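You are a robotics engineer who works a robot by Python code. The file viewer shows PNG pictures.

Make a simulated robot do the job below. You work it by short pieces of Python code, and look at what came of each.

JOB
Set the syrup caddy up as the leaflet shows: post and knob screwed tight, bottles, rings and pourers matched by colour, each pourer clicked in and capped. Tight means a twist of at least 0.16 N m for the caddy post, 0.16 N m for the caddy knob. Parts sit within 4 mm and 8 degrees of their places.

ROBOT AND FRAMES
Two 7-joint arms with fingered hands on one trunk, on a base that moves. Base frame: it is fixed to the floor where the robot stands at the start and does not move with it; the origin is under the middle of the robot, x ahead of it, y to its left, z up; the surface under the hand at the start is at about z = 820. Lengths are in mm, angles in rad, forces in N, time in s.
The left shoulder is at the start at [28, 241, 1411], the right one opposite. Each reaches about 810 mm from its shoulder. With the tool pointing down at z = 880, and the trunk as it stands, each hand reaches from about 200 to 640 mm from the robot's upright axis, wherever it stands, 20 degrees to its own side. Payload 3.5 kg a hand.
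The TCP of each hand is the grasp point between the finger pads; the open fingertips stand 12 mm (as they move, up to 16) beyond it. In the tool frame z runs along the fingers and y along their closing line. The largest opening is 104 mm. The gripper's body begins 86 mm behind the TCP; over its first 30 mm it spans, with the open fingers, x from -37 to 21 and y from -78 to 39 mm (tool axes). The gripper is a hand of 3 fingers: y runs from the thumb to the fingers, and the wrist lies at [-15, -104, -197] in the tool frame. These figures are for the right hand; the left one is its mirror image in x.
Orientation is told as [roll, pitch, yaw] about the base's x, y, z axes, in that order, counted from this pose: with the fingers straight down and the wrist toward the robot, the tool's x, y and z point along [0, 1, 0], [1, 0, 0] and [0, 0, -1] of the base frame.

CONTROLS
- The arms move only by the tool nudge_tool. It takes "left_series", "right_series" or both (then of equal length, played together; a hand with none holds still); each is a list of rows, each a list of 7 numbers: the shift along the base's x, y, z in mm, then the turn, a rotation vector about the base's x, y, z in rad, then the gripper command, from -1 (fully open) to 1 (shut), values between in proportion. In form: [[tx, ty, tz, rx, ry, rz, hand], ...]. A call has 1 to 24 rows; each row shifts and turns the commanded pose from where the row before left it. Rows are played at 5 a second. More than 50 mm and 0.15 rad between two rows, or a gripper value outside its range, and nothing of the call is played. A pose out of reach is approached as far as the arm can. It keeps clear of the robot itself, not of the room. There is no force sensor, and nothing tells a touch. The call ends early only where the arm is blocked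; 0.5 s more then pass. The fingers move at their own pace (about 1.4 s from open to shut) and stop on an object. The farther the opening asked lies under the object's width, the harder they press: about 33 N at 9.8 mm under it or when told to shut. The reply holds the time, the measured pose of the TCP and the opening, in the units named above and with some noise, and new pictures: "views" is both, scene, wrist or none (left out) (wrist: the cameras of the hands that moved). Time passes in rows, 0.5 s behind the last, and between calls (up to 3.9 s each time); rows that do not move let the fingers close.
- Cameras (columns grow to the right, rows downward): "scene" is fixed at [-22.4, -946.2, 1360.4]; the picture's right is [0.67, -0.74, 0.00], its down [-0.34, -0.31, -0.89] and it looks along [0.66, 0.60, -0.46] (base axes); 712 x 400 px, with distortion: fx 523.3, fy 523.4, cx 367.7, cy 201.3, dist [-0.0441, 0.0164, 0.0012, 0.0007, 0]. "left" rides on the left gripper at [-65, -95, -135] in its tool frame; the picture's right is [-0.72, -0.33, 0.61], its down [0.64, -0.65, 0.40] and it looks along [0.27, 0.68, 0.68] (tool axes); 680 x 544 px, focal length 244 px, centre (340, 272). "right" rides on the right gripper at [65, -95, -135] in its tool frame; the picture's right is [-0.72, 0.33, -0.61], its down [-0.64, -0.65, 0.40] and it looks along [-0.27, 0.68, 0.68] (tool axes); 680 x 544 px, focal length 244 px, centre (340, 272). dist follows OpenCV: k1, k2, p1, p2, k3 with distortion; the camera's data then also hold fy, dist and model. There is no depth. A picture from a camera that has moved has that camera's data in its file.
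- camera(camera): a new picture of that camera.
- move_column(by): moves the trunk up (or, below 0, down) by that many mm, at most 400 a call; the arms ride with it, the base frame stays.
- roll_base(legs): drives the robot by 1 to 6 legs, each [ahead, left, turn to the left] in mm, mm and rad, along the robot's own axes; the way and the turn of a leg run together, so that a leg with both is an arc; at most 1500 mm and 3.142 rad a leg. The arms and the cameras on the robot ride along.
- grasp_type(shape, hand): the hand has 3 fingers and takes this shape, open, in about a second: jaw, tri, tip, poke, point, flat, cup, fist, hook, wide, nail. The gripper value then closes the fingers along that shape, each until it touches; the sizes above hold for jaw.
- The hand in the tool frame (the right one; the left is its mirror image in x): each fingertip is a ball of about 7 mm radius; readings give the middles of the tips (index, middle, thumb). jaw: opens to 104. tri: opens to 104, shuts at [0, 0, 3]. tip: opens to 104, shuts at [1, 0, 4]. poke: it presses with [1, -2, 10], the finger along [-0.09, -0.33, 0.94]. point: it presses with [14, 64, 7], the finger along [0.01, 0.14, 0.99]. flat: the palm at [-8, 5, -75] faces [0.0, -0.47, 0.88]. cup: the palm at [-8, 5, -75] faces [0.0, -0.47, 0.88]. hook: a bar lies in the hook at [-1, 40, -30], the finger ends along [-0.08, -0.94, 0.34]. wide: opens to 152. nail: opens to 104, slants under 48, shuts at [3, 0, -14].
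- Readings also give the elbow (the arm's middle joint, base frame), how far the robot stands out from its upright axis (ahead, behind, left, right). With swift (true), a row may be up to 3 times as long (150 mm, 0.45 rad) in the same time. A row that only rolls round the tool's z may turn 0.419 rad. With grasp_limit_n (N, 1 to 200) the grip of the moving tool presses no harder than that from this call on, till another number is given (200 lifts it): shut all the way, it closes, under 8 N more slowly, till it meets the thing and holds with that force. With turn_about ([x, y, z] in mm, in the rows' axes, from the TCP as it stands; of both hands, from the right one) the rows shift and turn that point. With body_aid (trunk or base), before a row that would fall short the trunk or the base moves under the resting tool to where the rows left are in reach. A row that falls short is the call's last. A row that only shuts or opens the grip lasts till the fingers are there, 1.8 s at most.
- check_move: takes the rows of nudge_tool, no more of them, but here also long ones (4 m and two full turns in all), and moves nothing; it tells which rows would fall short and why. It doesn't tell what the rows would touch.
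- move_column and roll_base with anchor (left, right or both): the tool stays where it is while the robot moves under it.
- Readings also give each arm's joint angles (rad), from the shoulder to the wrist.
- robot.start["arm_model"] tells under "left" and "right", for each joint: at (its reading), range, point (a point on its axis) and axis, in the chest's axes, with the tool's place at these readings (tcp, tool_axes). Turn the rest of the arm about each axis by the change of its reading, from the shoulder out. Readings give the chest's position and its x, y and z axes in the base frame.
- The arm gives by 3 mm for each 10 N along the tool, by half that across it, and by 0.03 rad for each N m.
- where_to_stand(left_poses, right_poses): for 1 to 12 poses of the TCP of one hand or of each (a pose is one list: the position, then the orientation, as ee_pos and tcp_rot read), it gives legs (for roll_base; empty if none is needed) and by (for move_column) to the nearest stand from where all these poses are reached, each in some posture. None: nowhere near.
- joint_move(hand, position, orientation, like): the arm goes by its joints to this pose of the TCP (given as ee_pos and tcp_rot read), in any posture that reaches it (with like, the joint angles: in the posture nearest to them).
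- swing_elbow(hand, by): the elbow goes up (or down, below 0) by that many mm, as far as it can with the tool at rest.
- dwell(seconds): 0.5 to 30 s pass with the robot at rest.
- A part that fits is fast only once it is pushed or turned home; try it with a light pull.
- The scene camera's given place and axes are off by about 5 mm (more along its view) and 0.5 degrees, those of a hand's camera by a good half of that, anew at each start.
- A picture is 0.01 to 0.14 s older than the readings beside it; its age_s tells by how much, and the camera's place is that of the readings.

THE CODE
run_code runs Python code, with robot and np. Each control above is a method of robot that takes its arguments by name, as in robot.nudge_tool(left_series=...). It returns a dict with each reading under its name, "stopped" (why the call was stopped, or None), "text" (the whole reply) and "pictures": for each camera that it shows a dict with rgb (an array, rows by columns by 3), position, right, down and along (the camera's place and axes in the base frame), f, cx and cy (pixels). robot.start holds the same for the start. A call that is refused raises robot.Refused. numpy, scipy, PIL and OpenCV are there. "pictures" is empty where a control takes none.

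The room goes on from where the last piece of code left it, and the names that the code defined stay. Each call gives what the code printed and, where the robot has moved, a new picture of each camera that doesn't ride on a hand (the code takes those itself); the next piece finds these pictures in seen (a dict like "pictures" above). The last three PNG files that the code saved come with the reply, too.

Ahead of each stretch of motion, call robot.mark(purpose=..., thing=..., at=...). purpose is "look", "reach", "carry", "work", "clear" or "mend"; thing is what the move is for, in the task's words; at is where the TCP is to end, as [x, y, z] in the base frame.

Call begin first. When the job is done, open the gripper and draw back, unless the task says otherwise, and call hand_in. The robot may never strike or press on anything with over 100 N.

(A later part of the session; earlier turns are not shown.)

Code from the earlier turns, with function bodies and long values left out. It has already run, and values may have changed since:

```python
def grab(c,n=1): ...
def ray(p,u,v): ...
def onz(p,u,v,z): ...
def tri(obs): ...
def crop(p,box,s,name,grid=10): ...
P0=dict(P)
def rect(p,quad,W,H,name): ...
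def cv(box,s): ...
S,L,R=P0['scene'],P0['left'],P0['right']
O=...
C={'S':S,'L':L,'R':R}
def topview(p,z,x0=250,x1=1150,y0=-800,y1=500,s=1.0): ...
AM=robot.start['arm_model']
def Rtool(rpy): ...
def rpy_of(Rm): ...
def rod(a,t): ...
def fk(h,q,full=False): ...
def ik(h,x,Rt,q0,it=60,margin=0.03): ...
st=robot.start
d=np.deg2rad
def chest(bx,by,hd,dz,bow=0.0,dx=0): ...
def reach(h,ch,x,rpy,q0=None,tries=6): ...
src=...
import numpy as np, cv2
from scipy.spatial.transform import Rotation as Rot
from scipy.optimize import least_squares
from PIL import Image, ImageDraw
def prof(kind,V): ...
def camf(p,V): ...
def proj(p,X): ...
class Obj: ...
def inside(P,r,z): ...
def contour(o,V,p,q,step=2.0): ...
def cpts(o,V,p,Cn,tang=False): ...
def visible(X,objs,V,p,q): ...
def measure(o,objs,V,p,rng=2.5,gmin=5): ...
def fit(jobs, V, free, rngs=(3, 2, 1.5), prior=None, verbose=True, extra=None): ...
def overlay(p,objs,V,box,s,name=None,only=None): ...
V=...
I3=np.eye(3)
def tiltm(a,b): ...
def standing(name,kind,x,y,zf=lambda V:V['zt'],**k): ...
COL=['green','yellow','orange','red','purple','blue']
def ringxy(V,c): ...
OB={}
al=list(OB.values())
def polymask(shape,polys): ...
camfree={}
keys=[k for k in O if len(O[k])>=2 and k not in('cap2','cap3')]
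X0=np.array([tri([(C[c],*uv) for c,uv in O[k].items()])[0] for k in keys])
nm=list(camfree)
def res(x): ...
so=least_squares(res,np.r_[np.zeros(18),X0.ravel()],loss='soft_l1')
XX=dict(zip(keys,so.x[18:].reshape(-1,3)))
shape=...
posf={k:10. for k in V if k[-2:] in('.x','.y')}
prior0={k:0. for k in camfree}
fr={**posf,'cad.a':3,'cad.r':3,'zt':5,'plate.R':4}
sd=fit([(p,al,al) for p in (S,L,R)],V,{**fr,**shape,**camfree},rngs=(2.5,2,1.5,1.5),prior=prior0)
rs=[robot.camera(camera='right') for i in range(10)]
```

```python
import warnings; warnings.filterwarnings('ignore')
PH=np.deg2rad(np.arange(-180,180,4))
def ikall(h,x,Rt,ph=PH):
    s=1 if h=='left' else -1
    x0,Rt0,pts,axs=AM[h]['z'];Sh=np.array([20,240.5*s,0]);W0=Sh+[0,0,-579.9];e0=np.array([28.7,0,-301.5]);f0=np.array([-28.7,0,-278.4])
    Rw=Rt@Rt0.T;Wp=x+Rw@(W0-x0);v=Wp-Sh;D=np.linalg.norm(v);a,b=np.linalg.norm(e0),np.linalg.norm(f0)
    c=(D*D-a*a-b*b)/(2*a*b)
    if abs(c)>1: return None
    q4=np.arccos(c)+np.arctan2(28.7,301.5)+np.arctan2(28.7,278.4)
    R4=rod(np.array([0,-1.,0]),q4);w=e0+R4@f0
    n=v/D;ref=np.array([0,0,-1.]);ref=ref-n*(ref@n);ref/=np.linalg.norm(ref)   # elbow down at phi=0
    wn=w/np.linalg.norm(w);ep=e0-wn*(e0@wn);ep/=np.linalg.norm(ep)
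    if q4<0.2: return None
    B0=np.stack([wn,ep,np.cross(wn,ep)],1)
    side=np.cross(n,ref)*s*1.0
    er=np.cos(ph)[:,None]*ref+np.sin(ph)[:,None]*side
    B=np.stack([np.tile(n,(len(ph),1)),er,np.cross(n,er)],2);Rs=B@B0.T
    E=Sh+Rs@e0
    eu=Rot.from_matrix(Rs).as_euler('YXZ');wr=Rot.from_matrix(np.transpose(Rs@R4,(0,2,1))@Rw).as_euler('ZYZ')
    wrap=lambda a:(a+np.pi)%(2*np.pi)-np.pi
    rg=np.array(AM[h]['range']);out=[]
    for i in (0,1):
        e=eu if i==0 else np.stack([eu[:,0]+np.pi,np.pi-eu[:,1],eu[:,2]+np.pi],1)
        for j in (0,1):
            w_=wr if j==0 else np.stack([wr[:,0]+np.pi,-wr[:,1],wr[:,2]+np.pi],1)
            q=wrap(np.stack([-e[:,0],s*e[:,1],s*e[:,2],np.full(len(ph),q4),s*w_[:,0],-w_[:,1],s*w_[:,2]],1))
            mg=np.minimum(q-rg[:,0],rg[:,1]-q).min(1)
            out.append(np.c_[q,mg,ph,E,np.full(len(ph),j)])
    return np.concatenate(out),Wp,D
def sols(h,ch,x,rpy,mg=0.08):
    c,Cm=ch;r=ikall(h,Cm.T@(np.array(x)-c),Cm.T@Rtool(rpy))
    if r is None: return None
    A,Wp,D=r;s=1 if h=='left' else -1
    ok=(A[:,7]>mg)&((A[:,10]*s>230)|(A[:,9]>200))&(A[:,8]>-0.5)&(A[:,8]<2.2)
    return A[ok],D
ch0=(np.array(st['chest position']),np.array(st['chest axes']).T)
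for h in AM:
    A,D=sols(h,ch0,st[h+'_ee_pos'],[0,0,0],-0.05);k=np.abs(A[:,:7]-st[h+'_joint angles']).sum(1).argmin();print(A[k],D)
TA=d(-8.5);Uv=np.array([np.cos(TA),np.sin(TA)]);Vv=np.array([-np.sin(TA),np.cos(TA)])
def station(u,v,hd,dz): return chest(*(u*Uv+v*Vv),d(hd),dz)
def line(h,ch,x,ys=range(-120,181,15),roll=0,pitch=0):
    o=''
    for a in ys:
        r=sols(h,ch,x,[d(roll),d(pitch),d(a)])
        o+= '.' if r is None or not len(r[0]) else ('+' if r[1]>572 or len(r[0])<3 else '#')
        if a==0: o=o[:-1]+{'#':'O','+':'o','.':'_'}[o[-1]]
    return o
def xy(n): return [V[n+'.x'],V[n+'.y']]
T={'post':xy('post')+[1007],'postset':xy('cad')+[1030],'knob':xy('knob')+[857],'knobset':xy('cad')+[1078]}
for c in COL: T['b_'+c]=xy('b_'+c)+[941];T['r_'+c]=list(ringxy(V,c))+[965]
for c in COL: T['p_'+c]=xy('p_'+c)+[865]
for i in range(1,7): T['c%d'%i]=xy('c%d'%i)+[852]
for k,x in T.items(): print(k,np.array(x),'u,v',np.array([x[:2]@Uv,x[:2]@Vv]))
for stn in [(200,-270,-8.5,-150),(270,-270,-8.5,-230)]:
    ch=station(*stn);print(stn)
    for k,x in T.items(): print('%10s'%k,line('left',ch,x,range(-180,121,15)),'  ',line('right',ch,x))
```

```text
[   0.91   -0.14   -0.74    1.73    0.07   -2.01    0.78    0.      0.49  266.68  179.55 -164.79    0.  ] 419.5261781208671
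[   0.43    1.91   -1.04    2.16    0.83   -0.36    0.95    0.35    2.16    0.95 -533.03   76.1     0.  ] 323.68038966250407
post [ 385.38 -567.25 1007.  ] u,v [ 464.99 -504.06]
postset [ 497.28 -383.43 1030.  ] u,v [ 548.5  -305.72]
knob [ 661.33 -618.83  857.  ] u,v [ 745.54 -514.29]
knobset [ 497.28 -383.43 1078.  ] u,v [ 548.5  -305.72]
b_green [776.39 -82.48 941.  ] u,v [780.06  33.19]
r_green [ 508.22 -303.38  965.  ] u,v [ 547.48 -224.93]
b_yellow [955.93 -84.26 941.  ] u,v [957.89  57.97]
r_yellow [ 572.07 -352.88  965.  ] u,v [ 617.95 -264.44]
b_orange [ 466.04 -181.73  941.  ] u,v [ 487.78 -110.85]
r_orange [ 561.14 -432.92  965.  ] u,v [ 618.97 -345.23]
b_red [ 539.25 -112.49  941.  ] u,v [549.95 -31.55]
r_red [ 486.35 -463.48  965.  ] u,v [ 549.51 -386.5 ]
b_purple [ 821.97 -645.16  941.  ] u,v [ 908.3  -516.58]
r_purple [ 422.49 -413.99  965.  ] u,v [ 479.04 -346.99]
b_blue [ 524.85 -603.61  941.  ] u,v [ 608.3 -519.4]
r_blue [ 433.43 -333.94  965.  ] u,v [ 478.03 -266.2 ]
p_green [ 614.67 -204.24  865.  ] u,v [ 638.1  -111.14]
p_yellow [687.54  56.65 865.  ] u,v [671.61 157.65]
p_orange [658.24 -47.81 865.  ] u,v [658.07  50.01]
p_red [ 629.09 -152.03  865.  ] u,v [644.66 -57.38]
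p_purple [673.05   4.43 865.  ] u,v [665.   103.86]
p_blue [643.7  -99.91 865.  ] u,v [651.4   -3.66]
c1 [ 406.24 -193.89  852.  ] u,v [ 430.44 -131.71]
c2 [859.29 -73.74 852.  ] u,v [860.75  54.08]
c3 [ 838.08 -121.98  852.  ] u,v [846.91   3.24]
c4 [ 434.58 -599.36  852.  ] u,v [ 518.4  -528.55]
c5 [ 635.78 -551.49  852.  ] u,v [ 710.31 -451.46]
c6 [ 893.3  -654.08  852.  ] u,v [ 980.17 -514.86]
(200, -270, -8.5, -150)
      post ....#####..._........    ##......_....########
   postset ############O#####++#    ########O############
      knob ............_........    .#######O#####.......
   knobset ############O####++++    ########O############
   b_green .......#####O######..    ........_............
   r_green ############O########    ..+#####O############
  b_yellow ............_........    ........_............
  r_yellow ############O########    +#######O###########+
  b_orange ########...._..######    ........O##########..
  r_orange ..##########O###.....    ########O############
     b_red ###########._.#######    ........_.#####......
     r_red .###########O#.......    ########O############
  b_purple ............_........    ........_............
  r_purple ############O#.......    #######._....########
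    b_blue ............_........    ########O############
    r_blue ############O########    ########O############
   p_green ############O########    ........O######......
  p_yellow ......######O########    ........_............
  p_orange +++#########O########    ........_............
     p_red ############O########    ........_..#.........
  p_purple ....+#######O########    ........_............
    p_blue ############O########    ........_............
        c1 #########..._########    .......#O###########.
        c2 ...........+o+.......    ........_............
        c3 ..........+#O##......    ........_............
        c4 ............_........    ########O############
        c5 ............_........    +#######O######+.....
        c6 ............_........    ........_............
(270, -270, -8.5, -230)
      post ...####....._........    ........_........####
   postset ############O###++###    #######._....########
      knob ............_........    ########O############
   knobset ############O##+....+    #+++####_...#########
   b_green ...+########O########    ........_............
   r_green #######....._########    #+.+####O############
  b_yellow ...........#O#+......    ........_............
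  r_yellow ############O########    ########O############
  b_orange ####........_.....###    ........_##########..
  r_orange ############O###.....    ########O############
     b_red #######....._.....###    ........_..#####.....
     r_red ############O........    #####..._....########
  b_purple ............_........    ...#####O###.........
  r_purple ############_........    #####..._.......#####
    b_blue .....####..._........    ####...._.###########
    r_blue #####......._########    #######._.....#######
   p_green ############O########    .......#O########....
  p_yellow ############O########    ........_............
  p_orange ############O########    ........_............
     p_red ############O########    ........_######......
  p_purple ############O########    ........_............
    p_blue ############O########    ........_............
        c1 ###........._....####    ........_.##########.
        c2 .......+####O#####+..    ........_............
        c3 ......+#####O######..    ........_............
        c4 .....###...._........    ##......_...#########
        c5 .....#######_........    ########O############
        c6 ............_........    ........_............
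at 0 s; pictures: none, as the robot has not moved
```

```python
def sols(h,ch,x,rpy,mg=0.08):
    c,Cm=ch;r=ikall(h,Cm.T@(np.array(x)-c),Cm.T@Rtool(rpy))
    if r is None: return None
    A,Wp,D=r;s=1 if h=='left' else -1
    ok=(A[:,7]>mg)&((A[:,10]*s>230)|(A[:,9]>200))&(A[:,8]>-0.3)&(A[:,8]<2.3)&((Wp[0]>210)|(Wp[1]*s>290))
    return A[ok],D
for stn in [(100,-300,-8.5,-200),(130,-300,-8.5,-200),(130,-240,-8.5,-200),(130,-300,-8.5,-130)]:
    ch=station(*stn);print(stn)
    for k,x in T.items(): print('%10s'%k,line('left',ch,x,range(-180,121,15)),'  ',line('right',ch,x))
ch=station(120,-300,-8.5,-200)
for a in range(135,-76,-15):
    A,D=sols('right',ch,T['postset'],[0,0,d(a)])
    for j in (0,1):
        B=A[A[:,12]==j]
        if len(B): k=B[:,7].argmax();print(a,j,'phi',B[:,8].min().round(2),B[:,8].max().round(2),B[k,:8],B[k,9:12].round(),round(D))
```

```text
........_............
        c3 ............_........    ........_............
        c4 .......##..._........    ########O############
        c5 ............_........    ...+####O###+........
        c6 ............_........    ........_............
(130, -300, -8.5, -200)
      post ...########._........    ####...._..##########
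   postset ############O#####+..    .#######O############
      knob ............_........    ...#####O###.........
   knobset ############O####+...    ..######O###########.
   b_green .........+##O###+....    ........_............
   r_green ############O########    ....####O#########+..
  b_yellow ............_........    ........_............
  r_yellow ..+#########O######..    ...#####O#######+....
  b_orange ##########.._.#######    ........O########....
  r_orange ...+########O###.....    +#######O########+...
     b_red ############O########    ........_............
     r_red ..##########O##......    ########O############
  b_purple ............_........    ........_............
  r_purple ############O####....    ########O############
    b_blue ........#..._........    ########O############
    r_blue ############O########    #+######O############
   p_green ...+########O#######+    ........_.##.........
  p_yellow ........+###O######+.    ........_............
  p_orange ......######O#######+    ........_............
     p_red ....########O########    ........_............
  p_purple .......#####O#######.    ........_............
    p_blue .....#######O########    ........_............
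        c1 #########..._..######    ........_.########...
        c2 ............_........    ........_............
        c3 ............_........    ........_............
        c4 ......####.._........    ########O############
        c5 ............_........    ..+#####O####+.......
        c6 ............_........    ........_............
(130, -240, -8.5, -200)
      post ......#....._........    ####...._.###########
   postset .###########O###.....    +#######O############
      knob ............_........    ...#####O##+.........
   knobset .###########O###.....    .+######O############
   b_green .........###O###+....    ........_............
   r_green ############O########    .+######O############
  b_yellow ............_........    ........_............
  r_yellow ...#########O####....    .#######O########+...
  b_orange ###########.O########    ......##O##########..
  r_orange ....+#######O#.......    ########O#########+..
     b_red ############O########    ........_######......
     r_red ...#########O........    ########O############
  b_purple ............_........    ........_............
  r_purple ############O#.......    ########_.###########
    b_blue ............_........    ########O############
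    r_blue ############O########    ########O############
   p_green ...+########O#######.    .......#O#####.......
  p_yellow .......#####O#######.    ........_............
  p_orange .....#######O#######+    ........_............
     p_red ...+########O#######+    ........_.##.........
  p_purple ......######O#######+    ........_............
    p_blue ....+#######O#######+    ........_............
        c1 ##########.._..######    ........_.##########.
        c2 ............_........    ........_............
        c3 ............_........    ........_............
        c4 ............_........    ########O############
        c5 ............_........    ..######O####........
        c6 ............_........    ........_............
(130, -300, -8.5, -130)
      post ...########._........    #####..._..##########
   postset ############O######+.    ########O############
      knob ............_........    ....####O##..........
   knobset ############O#####++.    +#######O############
   b_green ..........##O###.....    ........_............
   r_green ############O########    ....####O#########...
  b_yellow ............_........    ........_............
  r_yellow ...#########O######..    ....####O#######.....
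  b_orange ############O########    ........O#######.....
  r_orange ....########O###.....    .#######O########....
     b_red ############O########    ........_............
     r_red ..##########O##......    ########O############
  b_purple ............_........    ........_............
  r_purple ############O####....    ########O############
    b_blue ............_........    ########O##########++
    r_blue ############O########    #+######O############
   p_green ....+#######O######+.    ........_............
  p_yellow .........###O######..    ........_............
  p_orange .......#####O######+.    ........_............
     p_red .....#######O#######.    ........_............
  p_purple ........####O######+.    ........_............
    p_blue ......######O#######.    ........_............
        c1 ##########.._..######    ........_.#######....
        c2 ............_........    ........_............
        c3 ............_........    ........_............
        c4 .......##..._........    ########O############
        c5 ............_........    ...+####O###+........
        c6 ............_........    ........_............
135 0 phi 0.91 2.16 [ 1.7   0.15 -1.72  1.07  2.38 -1.54 -1.63  0.47] [ 320. -258.   35.] 528
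135 1 phi 0.91 2.23 [ 1.8   0.13 -1.91  1.07 -0.58  1.47  1.43  0.53] [ 317. -251.   60.] 528
120 0 phi 0.7 2.16 [ 1.64  0.27 -1.59  1.24  2.24 -1.4  -1.32  0.61] [ 318. -292.   19.] 505
120 1 phi 0.7 2.23 [ 1.72  0.26 -1.72  1.24 -0.78  1.33  1.76  0.66] [ 316. -291.   39.] 505
105 0 phi 0.56 2.16 [ 1.59  0.36 -1.52  1.41  2.1  -1.25 -1.01  0.75] [ 312. -321.    8.] 480
105 1 phi 0.56 2.23 [ 1.64  0.36 -1.59  1.41 -0.98  1.21  2.1   0.77] [ 311. -321.   20.] 480
90 0 phi 0.42 2.23 [ 1.59  0.44 -1.52  1.56  1.96 -1.1  -0.68  0.85] [ 304. -344.    7.] 452
90 1 phi 0.42 2.23 [ 1.85  0.41 -1.88  1.56 -0.85  0.88  2.3   0.68] [ 298. -337.   70.] 452
75 0 phi 0.35 2.23 [ 1.42  0.48 -1.29  1.71  1.61 -1.17 -0.28  0.81] [ 299. -354.  -35.] 425
75 1 phi 0.35 2.23 [ 2.02  0.41 -2.1   1.71 -0.85  0.61  2.58  0.42] [ 284. -337.  113.] 425
60 0 phi 0.28 2.23 [ 1.29  0.47 -1.14  1.83  1.33 -1.27  0.07  0.69] [ 294. -352.  -66.] 400
60 1 phi 0.28 0.35 [ 0.83  0.02 -0.47  1.83 -2.32  1.87  2.9   0.1 ] [ 260. -233. -185.] 400
45 0 phi 0.28 2.23 [ 1.23  0.44 -1.08  1.92  1.1  -1.39  0.4   0.59] [ 292. -345.  -84.] 379
45 1 phi 0.77 2.23 [ 2.01  0.45 -2.01  1.92 -1.68  0.65 -2.49  0.51] [ 281. -349.  110.] 379
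30 0 phi 0.42 2.23 [ 1.28  0.42 -1.16  1.99  0.96 -1.46  0.74  0.53] [ 297. -341.  -72.] 365
30 1 phi 0.42 2.23 [ 1.28  0.42 -1.16  1.99 -2.18  1.46 -2.4   0.53] [ 297. -341.  -72.] 365
15 0 phi 0.63 2.23 [ 1.46  0.41 -1.37  2.01  0.93 -1.49  1.14  0.5 ] [ 306. -336.  -27.] 360
15 1 phi 0.63 2.23 [ 1.46  0.41 -1.37  2.01 -2.21  1.49 -2.    0.5 ] [ 306. -336.  -27.] 360
0 0 phi 0.98 2.23 [ 1.7   0.35 -1.63  1.99  1.01 -1.48  1.55  0.52] [ 311. -316.   36.] 364
0 1 phi 0.98 2.23 [ 1.7   0.35 -1.63  1.99 -2.13  1.48 -1.6   0.52] [ 311. -316.   36.] 364
-15 0 phi 1.33 2.23 [ 1.97  0.2  -1.89  1.94  1.2  -1.39  1.91  0.57] [ 300. -275.  110.] 376
-15 1 phi 1.33 2.23 [ 1.97  0.2  -1.89  1.94 -1.94  1.39 -1.23  0.57] [ 300. -275.  110.] 376
-30 0 phi 1.54 2.23 [ 2.01  0.1  -1.92  1.85  1.33 -1.49  2.12  0.5 ] [ 298. -244.  119.] 395
-30 1 phi 1.54 2.23 [ 2.01  0.1  -1.92  1.85 -1.82  1.49 -1.02  0.5 ] [ 298. -244.  119.] 395
-45 0 phi 1.75 2.23 [ 2.03  0.   -1.96  1.73  1.47 -1.56  2.3   0.4 ] [ 295. -214.  125.] 420
-45 1 phi 1.75 2.23 [ 2.03  0.   -1.96  1.73 -1.67  1.56 -0.84  0.4 ] [ 295. -214.  125.] 420
-60 0 phi 1.88 2.23 [ 2.01 -0.07 -1.96  1.59  1.59 -1.67  2.45  0.33] [ 295. -193.  117.] 447
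-60 1 phi 1.88 2.23 [ 2.01 -0.07 -1.96  1.59 -1.56  1.67 -0.69  0.33] [ 295. -193.  117.] 447
-75 0 phi 1.95 2.23 [ 2.02 -0.15 -2.01  1.44  1.75 -1.72  2.59  0.25] [ 290. -169.  117.] 474
-75 1 phi 1.95 2.23 [ 2.02 -0.15 -2.01  1.44 -1.39  1.72 -0.55  0.25] [ 290. -169.  117.] 474
at 0 s; pictures: none, as the robot has not moved
```

```python
ST=dict(robot.start);CMD={};GR={'left':-1.,'right':-1.};LOG=[]
def upd(r,sync=()):
    for k,v in r.items():
        if k not in('pictures','text'): ST[k]=v
    LOG.append({k:v for k,v in r.items() if k!='pictures'})
    for h in sync: CMD[h]=(np.array(ST[h+'_ee_pos'],float),Rtool(ST[h+'_tcp_rot']))
    if r.get('stopped'): print('STOPPED:',r['stopped'])
    return r
upd(robot.start,('left','right'))
def show(hs=('left','right')):
    for h in hs: print(h,np.array(ST[h+'_ee_pos']),np.rad2deg(ST[h+'_tcp_rot']),'w',ST[h+'_grip_width'],'q',np.array(ST[h+'_joint angles']),'elb',np.array(ST[h+'_elbow']).round(),'err',np.array(ST[h+'_ee_pos'])-CMD[h][0])
def gw(w): return float(np.clip(1-2*w/104,-1,1))
def plan(h,wps,v=42,w=0.13,sm=1.6,n=None):
    # wps: (pos, rpy in degrees or None, opening mm or None[, speed])
    p,Rm=CMD[h];g=GR[h];ts=[0];Ps=[np.r_[p,0,0,0,g]];e=rpy_of(Rm);Ps[0][3:6]=e
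    for wp in wps:
        P=Ps[-1].copy()
        if wp[0] is not None: P[:3]=wp[0]
        if len(wp)>1 and wp[1] is not None: P[3:6]=np.deg2rad(wp[1] if np.ndim(wp[1]) else [0,0,wp[1]])
        if len(wp)>2 and wp[2] is not None: P[6]=gw(wp[2])
        D=P-Ps[-1];vv=wp[3] if len(wp)>3 else v
        ts.append(ts[-1]+max(np.linalg.norm(D[:3])/vv,np.linalg.norm(D[3:6])/w,1e-3));Ps.append(P)
    Ps=np.array(Ps);Tt=ts[-1]+sm;N=n or int(np.ceil(Tt-1e-6))
    out=[]
    for t in np.arange(1,N+1)*Tt/N:
        tt=t-np.linspace(0,sm,25)
        out.append([np.interp(tt,ts,Ps[:,k]).mean() for k in range(7)])
    rows=[]
    for P in np.array(out):
        Rn=Rtool(P[3:6]);rows.append([*(P[:3]-p),*Rot.from_matrix(Rn@Rm.T).as_rotvec(),float(np.clip(P[6],-1,1))]);p,Rm=P[:3],Rn
    return [[float(a) for a in r] for r in rows]
def play(rows,check=False,**k):
    if check:
        return robot.check_move(**{h+'_series':r[:24] for h,r in rows.items()})['text']
    N=len(next(iter(rows.values())));nch=int(np.ceil(N/24));sz=int(np.ceil(N/nch))
    for i in range(0,N,sz):
        r=robot.nudge_tool(**{h+'_series':rr[i:i+sz] for h,rr in rows.items()},**k)
        for h,rr in rows.items():
            p,Rm=CMD[h]
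            for a in rr[i:i+sz]: p=p+np.array(a[:3]);Rm=Rot.from_rotvec(a[3:6]).as_matrix()@Rm;GR[h]=a[6]
            CMD[h]=(p,Rm)
        upd(r)
        if r.get('stopped'): print(r['text']);break
    return r
def go(h,wps,check=False,lim=None,**k):
    return play({h:plan(h,wps,**k)},check,**({'grasp_limit_n':lim} if lim else {}))
def go2(wl,wr,check=False,**k):
    n=max(len(plan('left',wl,**k)),len(plan('right',wr,**k)))
    return play({'left':plan('left',wl,n=n,**k),'right':plan('right',wr,n=n,**k)},check)
def rollto(u,v,hd,**k):
    x,y,th=ST['robot x, y, heading'];D=u*Uv+v*Vv-[x,y];dt=d(hd)-th
    a=-(th+dt/2);D=np.array([[np.cos(a),-np.sin(a)],[np.sin(a),np.cos(a)]])@D/np.sinc(dt/2/np.pi)
    return upd(robot.roll_base(legs=[[float(D[0]),float(D[1]),float(dt)]],**k),('left','right'))
robot.mark(purpose='reach',thing='caddy post',at=[385,-567,1007])
r=rollto(130,-290,-8.5);print(r['text'])
```

```text
time: 2.5
left_ee_pos: [549.9, -392.1, 1231.8]
left_tcp_rot: [-0.001, -0.001, -0.145]
left_grip_width: 103.7
left_shape: jaw
left_fingertips: [[-6.0, 58.8, 3.4], [11.2, 58.8, 3.8], [0.3, -59.1, 1.9]]
left_joint angles: [0.899, -0.15, -0.723, 1.737, 0.047, -2.009, 0.754]
left_elbow: [375.3, -168.4, 1240.5]
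right_ee_pos: [340.5, -814.3, 1113.7]
right_tcp_rot: [0.0, 0.001, -0.145]
right_grip_width: 103.5
right_shape: jaw
right_fingertips: [[6.9, 56.9, 2.9], [-10.9, 59.9, 4.0], [-0.5, -58.5, 2.5]]
right_joint angles: [0.037, 2.025, -0.798, 2.164, 0.365, -0.246, 1.529]
right_elbow: [55.2, -827.0, 1526.4]
trunk travel left (down, up): [-506.0, 248.0]
robot x, y, heading: [82.9, -307.1, -0.145]
stands out: [549.0, 240.0, 300.0, 588.0]
chest position: [92.6, -308.4, 1411.9]
chest axes: [[0.9892, -0.1448, -0.0216], [0.1448, 0.9895, 0.0008], [0.0212, -0.0039, 0.9998]]
at 2 s; pictures: scene
```

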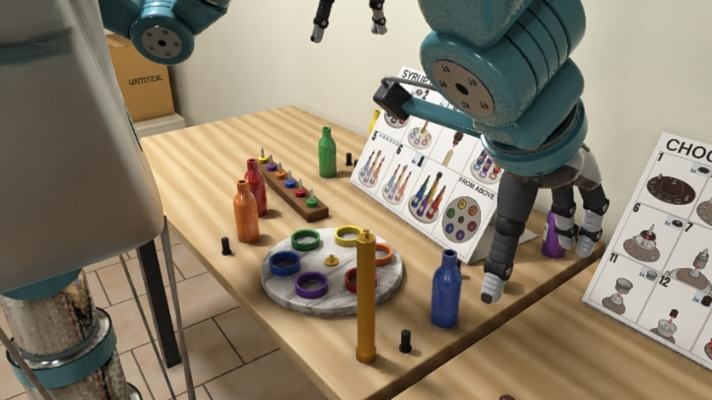

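```python
PIC=[S,L,R]
for p,i in ((L,'i0'),(R,'i1')): p['id']=i
L['tcp']=(np.array(st['left_ee_pos']),Rtool(st['left_tcp_rot']));R['tcp']=(np.array(st['right_ee_pos']),Rtool(st['right_tcp_rot']))
NP=[2]
def snap(c,n=3):
    p=grab(c,n);p['cam']=c;p['st']=dict(ST)
    if c!='scene':
        p['off']=-0.5;p['id']='i%d'%NP[0];NP[0]+=1
        # tool pose as implied by the camera's place
        A=np.stack([p['right'],p['down'],p['along']],1);U,_,Vt=np.linalg.svd(A);A=U@Vt
        Rt=A@CAMR[c].T;p['tcp']=(np.array(p['position'])-Rt@CAMT[c],Rt)
    else: p['mask']=S['mask']
    return p
CAMT={'left':np.array([-65,-95,-135.]),'right':np.array([65,-95,-135.])};CAMR={}
for c,p in (('left',L),('right',R)):
    A=np.stack([p['right'],p['down'],p['along']],1);U,_,Vt=np.linalg.svd(A);A=U@Vt
    CAMR[c]=p['tcp'][1].T@A;print(c,p['tcp'][1].T@(p['position']-p['tcp'][0]),CAMR[c].round(4).tolist())
L1,R1,S1=snap('left'),snap('right'),snap('scene')
for p in (L1,R1):
    c=p['cam'];Rt=Rtool(ST[c+'_tcp_rot']);print(c,Rt.T@(p['position']-ST[c+'_ee_pos']),(Rt.T@np.stack([p['right'],p['down'],p['along']],1)).round(4).tolist())
a=robot.camera(camera='right')['pictures']['right']['rgb'].astype(float);b=robot.camera(camera='right')['pictures']['right']['rgb'].astype(float);print('frame noise',np.std(a-b))
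overlay(L1,al,V,(0,0,680,544),2,'a.png');overlay(R1,al,V,(0,0,680,544),2,'b.png')
for uv in [(163,215),(140,140),(120,300),(190,390)]:
    o,dd=ray(camf(S1,V),*uv);t=((np.array([83,-307])-o[:2])@dd[:2])/(dd[:2]@dd[:2]);X=o+t*dd;print(uv,X,np.linalg.norm(X[:2]-[83,-307]))
```

```text
left [ -63.5   -93.59 -136.68] [[-0.7186, 0.6413, 0.2691], [-0.3292, -0.6545, 0.6807], [0.6126, 0.4005, 0.6814]]
right [  65.73  -95.57 -133.34] [[-0.719, -0.6407, -0.2694], [0.3257, -0.653, 0.6838], [-0.614, 0.4039, 0.6781]]
left [ -64.48  -94.46 -133.93] [[-0.7185, 0.6407, 0.2708], [-0.3267, -0.6546, 0.6817], [0.6142, 0.4013, 0.6796]]
right [  67.44  -96.09 -134.1 ] [[-0.7203, -0.6395, -0.2684], [0.3249, -0.653, 0.6841], [-0.6127, 0.4057, 0.6781]]
frame noise 4.262162635318433
(163, 215) [ 224.28 -368.68 1048.98] 154.15924578060063
(140, 140) [ 217.   -363.28 1149.97] 145.33704885847607
(120, 300) [ 160.11 -330.49  931.69] 80.60787023659223
(190, 390) [ 213.82 -361.02  745.19] 141.53715956740604
at 2 s; pictures: a.png, b.png
```

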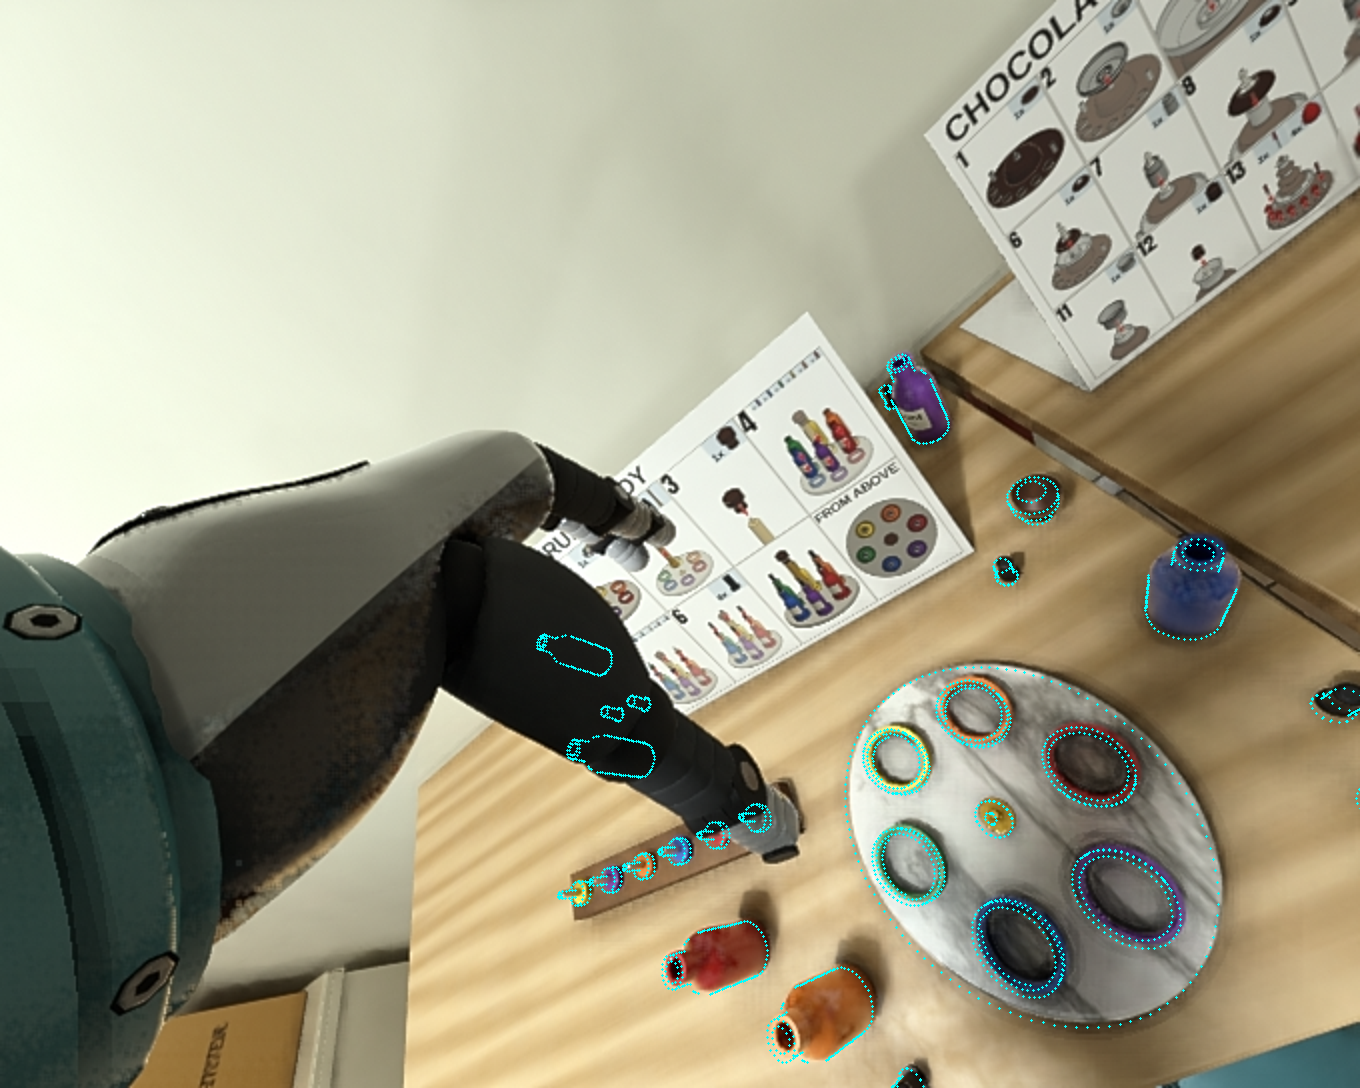

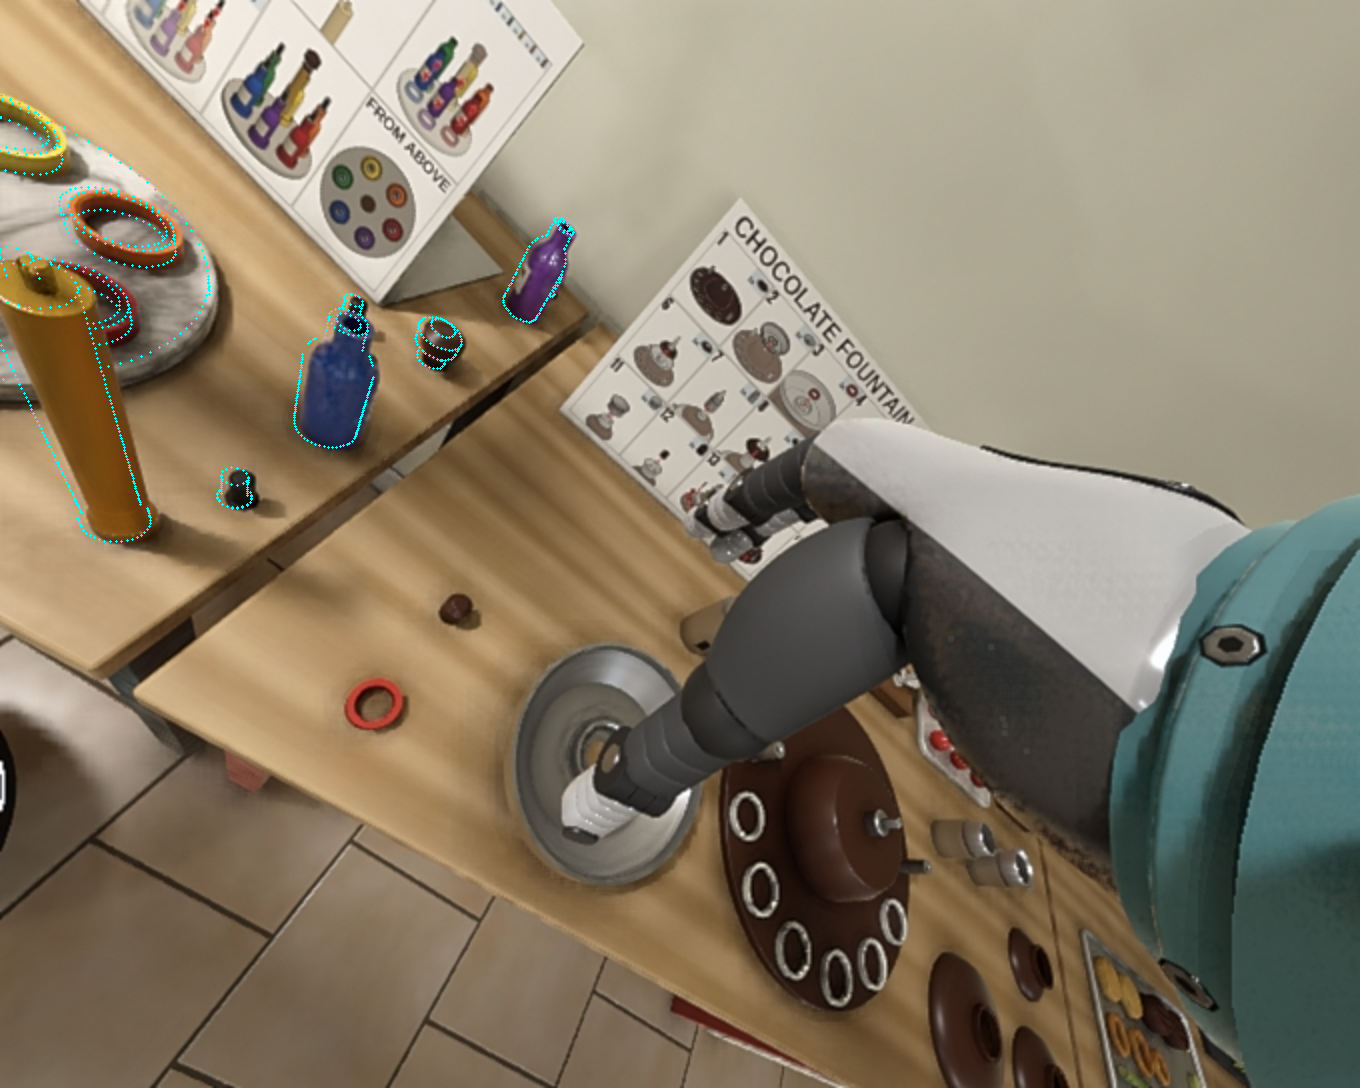

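```python
def handmask(p,pad=1.5):
    c=p['cam'];s=p.get('st',st);ft=np.array(s[c+'_fingertips']);m=np.zeros(p['rgb'].shape[:2],np.uint8)
    sx=1 if c=='right' else -1
    body=np.array([(400,232),(408,210),(440,205),(490,220),(600,238),(680,240),(680,544),(600,544),(550,440),(500,400),(448,335),(440,270)])
    if c=='left': body=np.c_[680-body[:,0],body[:,1]+5]
    cv2.fillPoly(m,[np.int32(body)],1)
    q=dict(position=CAMT[c],right=CAMR[c][:,0],down=CAMR[c][:,1],along=CAMR[c][:,2],f=p['f'],cx=p['cx'],cy=p['cy'],cam=c,off=-0.5);q=camf(q,V)
    ch=[]
    t=ft[2];ch.append([(t,8),(t+[0,-2,-22],10),((t+[-3*sx,-38,-95])/2*[1,1,0]+[0,-3,-55],14),(np.array([-5*sx,-35,-90]),16)])
    for t in ft[:2]: ch.append([(t,8),(t+[0,2,-22],9.5),(np.array([t[0],0.55*t[1]+26,-48]),11),(np.array([t[0]*1.2,30,-85]),13)])
    for chn in ch:
        for (a,ra),(b,rb) in zip(chn[:-1],chn[1:]):
            for u in np.linspace(0,1,10):
                X=a*(1-u)+b*u;rr=ra*(1-u)+rb*u+pad;z=(X-q['position'])@q['along'];uv=proj(q,X)[0]
                cv2.circle(m,(int(round(uv[0])),int(round(uv[1]))),int(round(rr*q['f']/z)),1,-1)
    return m
LEAF3=np.array([XX['leaf_bl'],XX['leaf_tl'],XX['leaf_tr'],XX['leaf_br']])
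def setmask(p):
    p['mask']=handmask(p)
    return p
for p in (L,R,L1,R1): setmask(p)
def showmask(p,name):
    im=p['rgb'].copy();cs,_=cv2.findContours(p['mask'],cv2.RETR_LIST,cv2.CHAIN_APPROX_NONE);cv2.drawContours(im,cs,-1,(255,0,255),1)
    Image.fromarray(im).resize((1020,816)).save(name)
showmask(R1,'a.png')
def picfree(ps,t=0.6,r=1.0):
    f={}
    for p in ps:
        if 'id' in p:
            for i in range(3): f[p['id']+'.t%d'%i]=t;f[p['id']+'.r%d'%i]=r
    return f
PIC=[S,L,R,L1,R1];pf=picfree(PIC);pr={**prior0,**{k:0. for k in pf}}
V['cap.h']=3.
shape2={k:v for k,v in shape.items() if k not in('cap.h',)}
import time;t0=time.time()
sd=fit([(p,al,al) for p in PIC],V,{**fr,**camfree,**pf},rngs=(5,4,3),prior=pr)
sd=fit([(p,al,al) for p in PIC],V,{**fr,**shape2,**camfree,**pf},rngs=(2.5,1.5,1.5),prior=pr)
print(time.time()-t0)
def pv(ks,sd=None): print(', '.join('%s %.1f'%(k,V[k])+('(%.1f)'%sd[k] if sd and k in sd else '') for k in ks))
pv(sd,sd)
overlay(L1,al,V,(300,150,680,544),3,'b.png');overlay(R1,al,V,(0,30,330,300),4,'c.png')
```

```text
n 7163 med|r| 0.295
n 6878 med|r| 0.236
41.700336933135986
cad.x 498.3(1.4), cad.y -384.8(1.4), b_red.x 540.6(1.5), b_red.y -111.3(1.5), b_orange.x 466.7(1.4), b_orange.y -181.3(1.4), b_green.x 779.9(1.7), b_green.y -80.7(1.7), b_yellow.x 960.8(2.0), b_yellow.y -82.5(1.8), b_blue.x 526.4(1.4), b_blue.y -606.7(1.4), b_purple.x 825.2(1.7), b_purple.y -648.5(1.6), p_yellow.x 689.8(1.7), p_yellow.y 59.3(1.7), p_purple.x 675.3(1.7), p_purple.y 6.7(1.7), p_orange.x 660.5(1.6), p_orange.y -46.0(1.6), p_blue.x 645.9(1.6), p_blue.y -98.6(1.6), p_red.x 631.2(1.6), p_red.y -151.2(1.5), p_green.x 616.6(1.5), p_green.y -203.9(1.5), c1.x 406.3(1.4), c1.y -193.7(1.4), c2.x 862.5(2.0), c2.y -72.4(1.8), c3.x 841.7(1.9), c3.y -120.8(1.7),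 c4.x 435.5(1.4), c4.y -602.6(1.4), c5.x 638.0(1.5), c5.y -554.2(1.5), c6.x 897.2(1.9), c6.y -657.4(1.7), post.x 385.8(1.3), post.y -570.4(1.3), knob.x 663.5(1.6), knob.y -622.3(1.5), cad.a 82.3(0.1), cad.r 81.5(0.1), zt 824.8(1.8), plate.R 123.6(0.2), bottle.R 21.5(0.1), bottle.H 124.4(0.3), bottle.rn 10.9(0.1), bottle.ri 6.9(0.1), bottle.h1 80.9(1.1), bottle.h2 92.9(1.4), bottle.rm 17.9(0.7), bottle.h3 101.0(1.1), ring.R 27.1(0.1), ring.ri 22.9(0.1), ring.H 15.0(0.2), plate.H 20.2(0.2), stud.R 13.1(0.2), stud.h 1.3(0.5), stud.r 2.6(0.3), stud.H 15.2(0.8), post.Rb 14.7(0.2), post.hb 14.0(2.0), post.R 12.2(0.1), post.H 198.0(0.5), post.r 3.9(0.1), post.hs 10.7(0.4), knob.r0 12.7(0.3), knob.h0 13.4(1.7), knob.r1 18.1(0.4), knob.h1 20.4(0.9), knob.R 19.5(0.2), knob.h2 37.2(0.5), knob.r3 10.6(0.4), knob.H 44.7(0.6), pourer.R 12.2(0.1), pourer.h 11.1(0.3), pourer.r 3.7(0.1), pourer.H 37.8(0.4), board.H 24.3(0.4), cap.R 9.2(0.1), cap.r 6.8(0.1), cap.H 31.7(0.3), scene.t0 -1.4(1.6), scene.r0 -0.6(0.6), scene.t1 -2.0(1.7), scene.r1 -0.5(1.4), scene.t2 -9.5(1.7), scene.r2 -3.9(0.9), left.t0 2.3(1.5), left.r0 -3.2(1.4), left.t1 -0.1(1.4), left.r1 -8.4(1.3), left.t2 -0.9(1.5), left.r2 -3.3(1.4), right.t0 -1.6(1.5), right.r0 -0.4(1.3), right.t1 0.4(1.4), right.r1 4.4(1.1), right.t2 -1.9(1.5), right.r2 0.7(1.3), i0.t0 0.5(0.5), i0.r0 -0.5(0.8), i0.t1 -0.1(0.5), i0.r1 0.0(0.8), i0.t2 0.2(0.5), i0.r2 -0.6(0.8), i1.t0 0.3(0.5), i1.r0 -0.4(0.8), i1.t1 0.2(0.5), i1.r1 0.4(0.8), i1.t2 0.1(0.5), i1.r2 0.4(0.8), i2.t0 -0.3(0.5), i2.r0 0.3(0.8), i2.t1 0.1(0.5), i2.r1 -0.4(0.8), i2.t2 -0.3(0.5), i2.r2 0.4(0.8), i3.t0 -0.3(0.5), i3.r0 0.3(0.8), i3.t1 -0.1(0.5), i3.r1 -0.2(0.8), i3.t2 -0.2(0.5), i3.r2 -0.3(0.8)
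at 2 s; pictures: a.png, b.png, c.png
```

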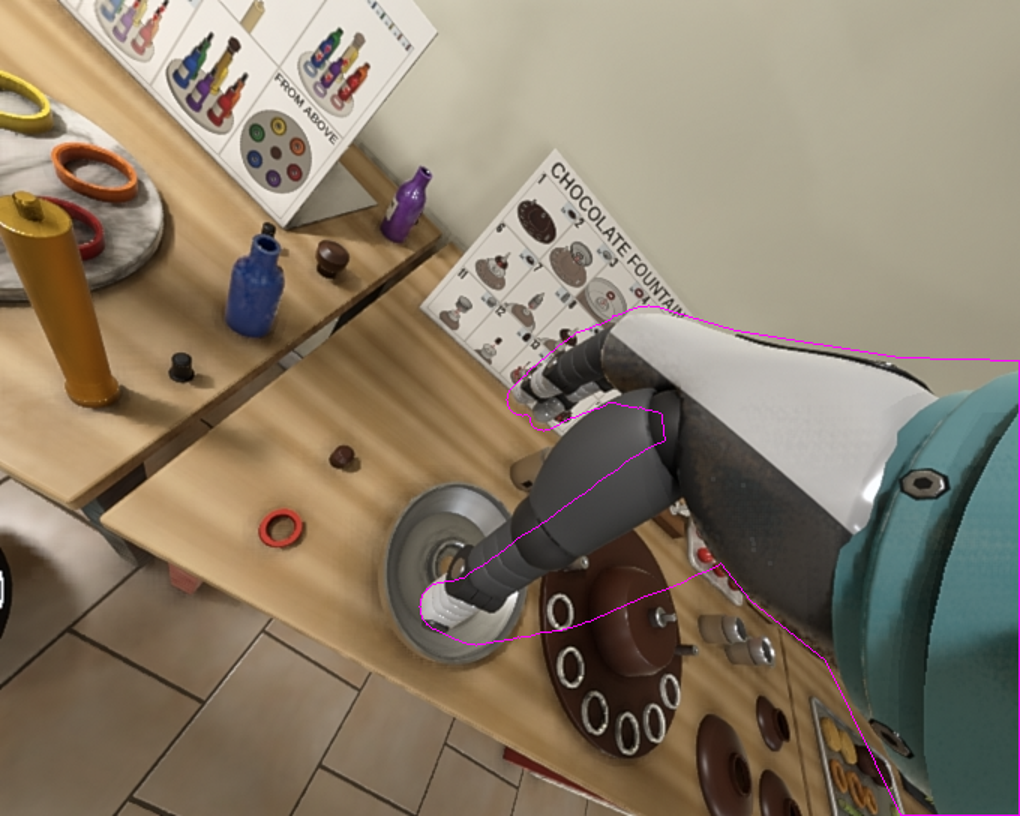

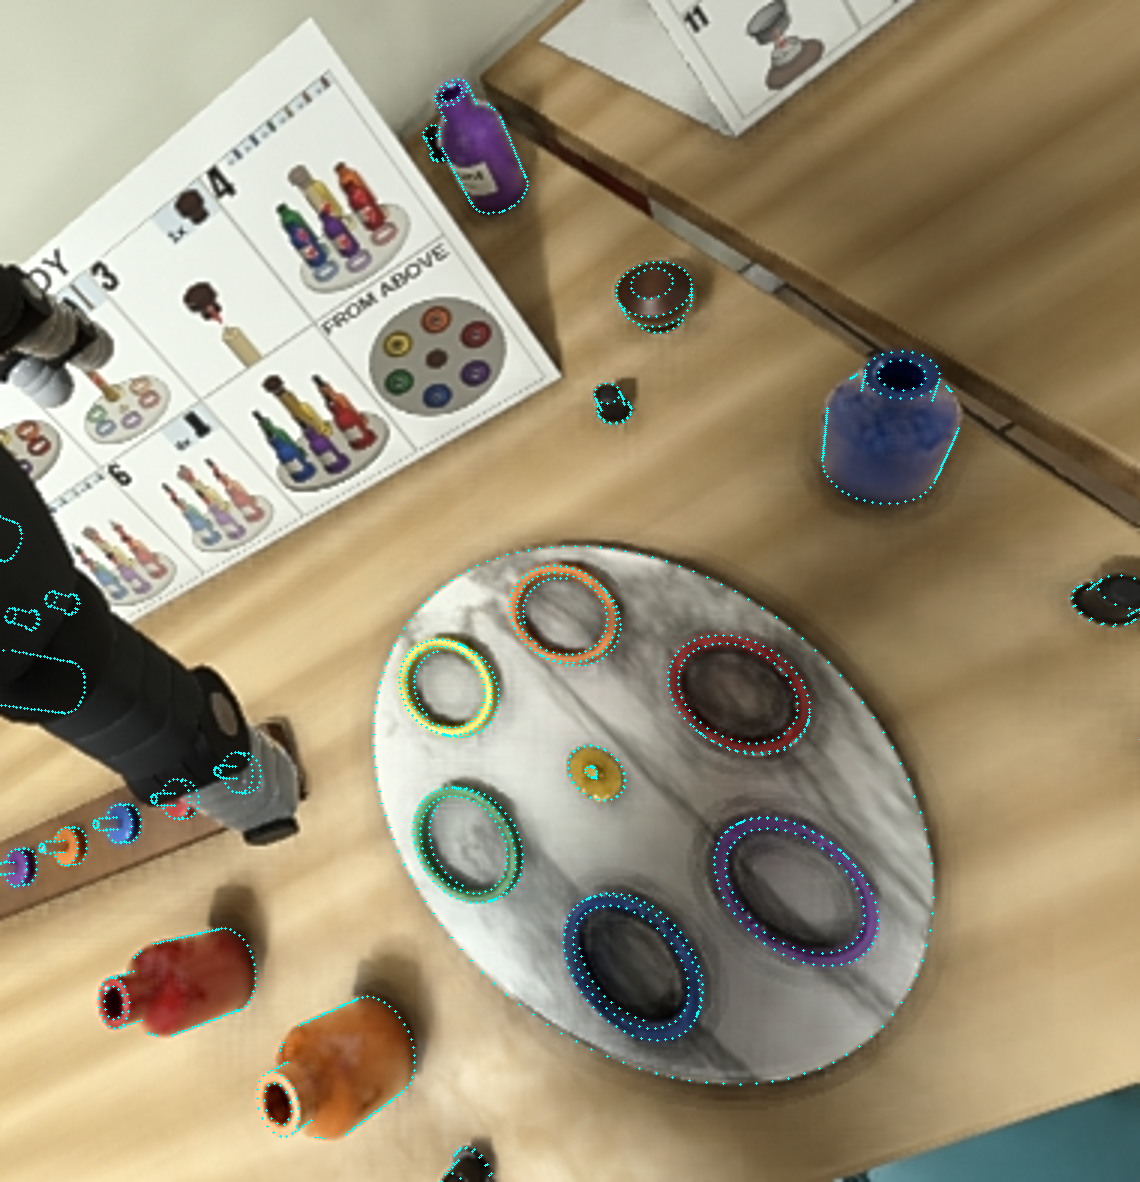

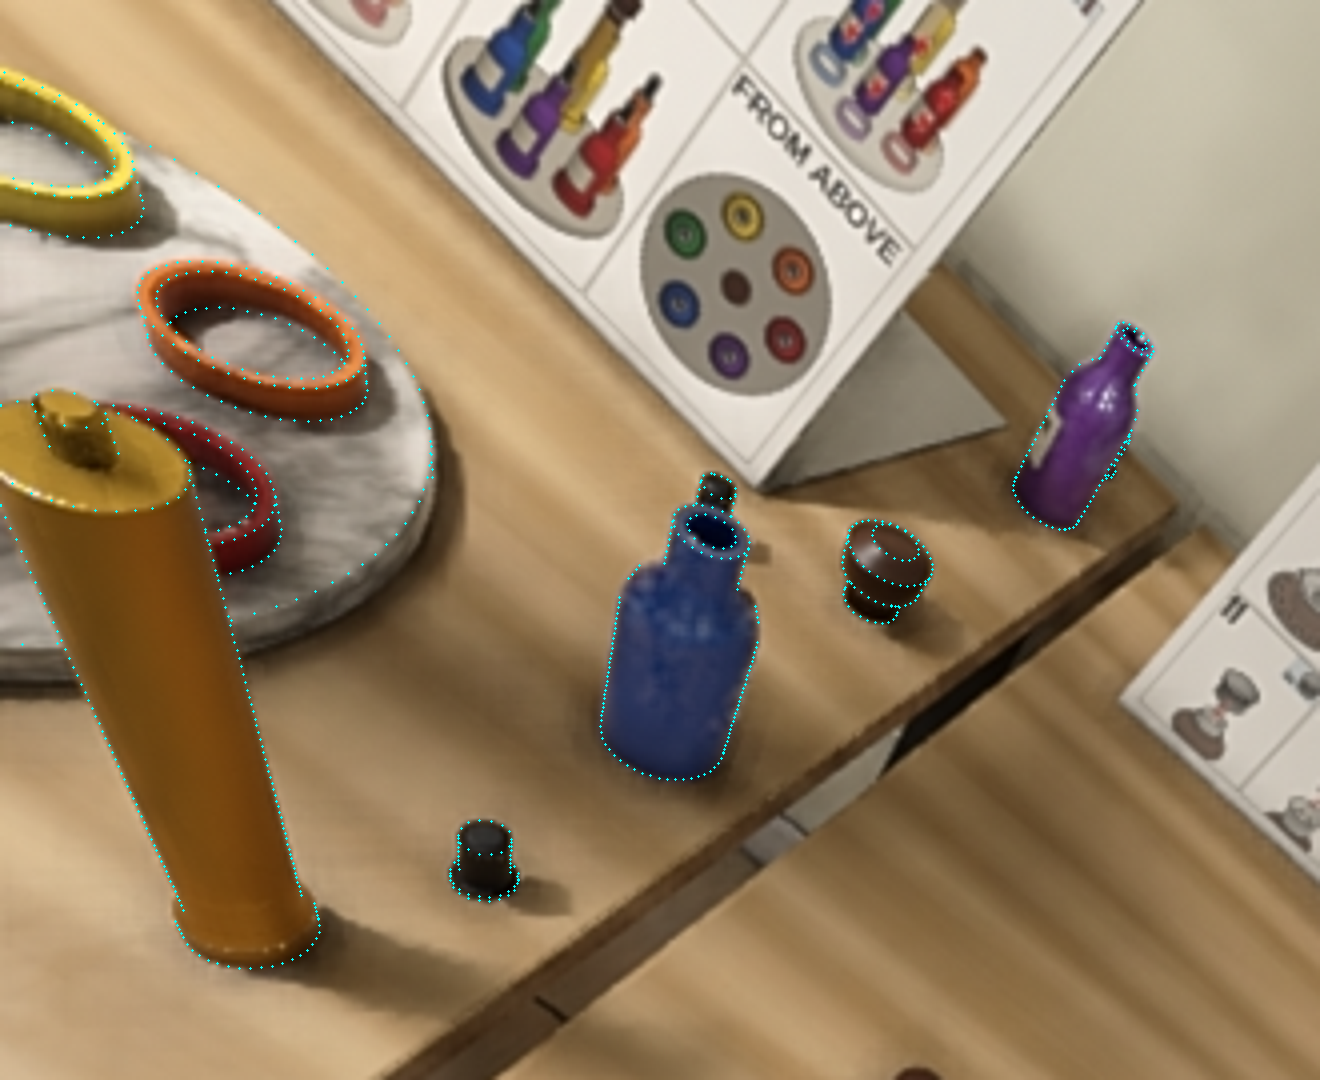

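```python
r=upd(robot.move_column(by=-170,anchor='right'),('left','right'));print(r['text'])
wl=[([500,-110,1075],-45,70)];wr=[([380,-600,1095],55,60),([385.8,-570.4,1060],65,60)]
print(go2(wl,wr,check=True))
```

```text
time: 5.0
left_ee_pos: [549.7, -392.5, 1110.1]
left_tcp_rot: [-0.001, -0.001, -0.145]
left_grip_width: 103.7
left_shape: jaw
left_fingertips: [[-6.0, 58.8, 3.4], [11.2, 58.8, 3.8], [0.3, -59.1, 1.9]]
left_joint angles: [1.091, 0.007, -0.932, 1.803, 0.335, -2.007, 1.042]
left_elbow: [423.8, -134.8, 1149.0]
right_ee_pos: [341.0, -811.8, 1114.8]
right_tcp_rot: [0.0, 0.001, -0.145]
right_grip_width: 103.5
right_shape: jaw
right_fingertips: [[6.9, 56.9, 2.9], [-10.9, 59.9, 4.0], [-0.5, -58.5, 2.5]]
right_joint angles: [0.166, 2.503, -0.817, 2.269, 0.499, 0.066, 1.655]
right_elbow: [62.5, -743.8, 1523.8]
right hand out of reach, approached as far as the arm can: row 1
trunk travel left (down, up): [-384.0, 370.0]
robot x, y, heading: [82.9, -307.5, -0.145]
stands out: [549.0, 240.0, 306.0, 530.0]
chest position: [109.1, -309.0, 1292.3]
chest axes: [[0.9871, -0.1445, -0.0686], [0.1448, 0.9895, 0.0], [0.0679, -0.01, 0.9976]]
every row is in reach
left fingertips at the last pose, as now bent (base frame): [[537.0, -155.0, 1072.0], [549.0, -144.0, 1071.0], [458.0, -68.0, 1073.0]]
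right fingertips at the last pose, as now bent (base frame): [[404.0, -515.0, 1057.0], [420.0, -522.0, 1056.0], [360.0, -624.0, 1057.0]]
at 5 s; pictures: scene
```

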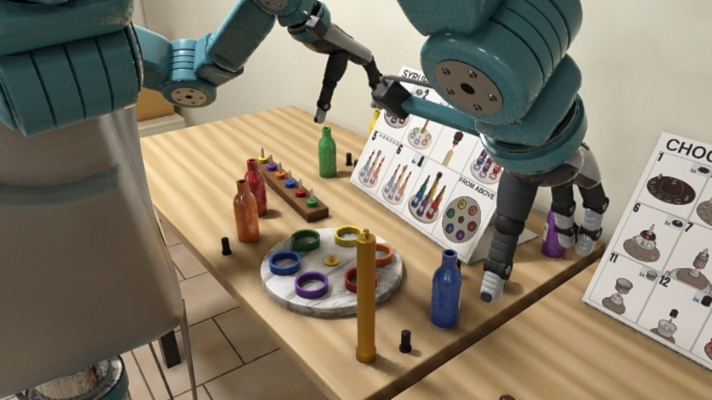

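```python
r=go2(wl,wr);show();print(ST['right_fingertips'],ST['chest position'])
L2,R2=setmask(snap('left')),setmask(snap('right'))
overlay(L2,al,V,(0,0,680,544),2,'a.png');overlay(R2,al,V,(0,0,680,544),2,'b.png')
```

```text
left [ 500.5 -109.4 1074.8] [  0.34  -0.11 -45.03] w 71.1 q [ 0.74  1.34 -0.67  2.35  1.27 -1.09  0.31] elb [ 275.  202. 1234.] err [ 0.5  0.6 -0.2]
right [ 385.  -570.9 1059.4] [-0.11  0.11 64.97] w 59.3 q [-0.45  2.46  0.02  2.31  0.2   0.26  1.32] elb [ 207. -758. 1480.] err [-0.8 -0.5 -0.6]
[[6.2, 39.4, 4.3], [-10.5, 35.7, 4.1], [0.1, -35.1, 3.1]] [108.0, -309.2, 1290.5]
at 8 s; pictures: scene, a.png, b.png
```

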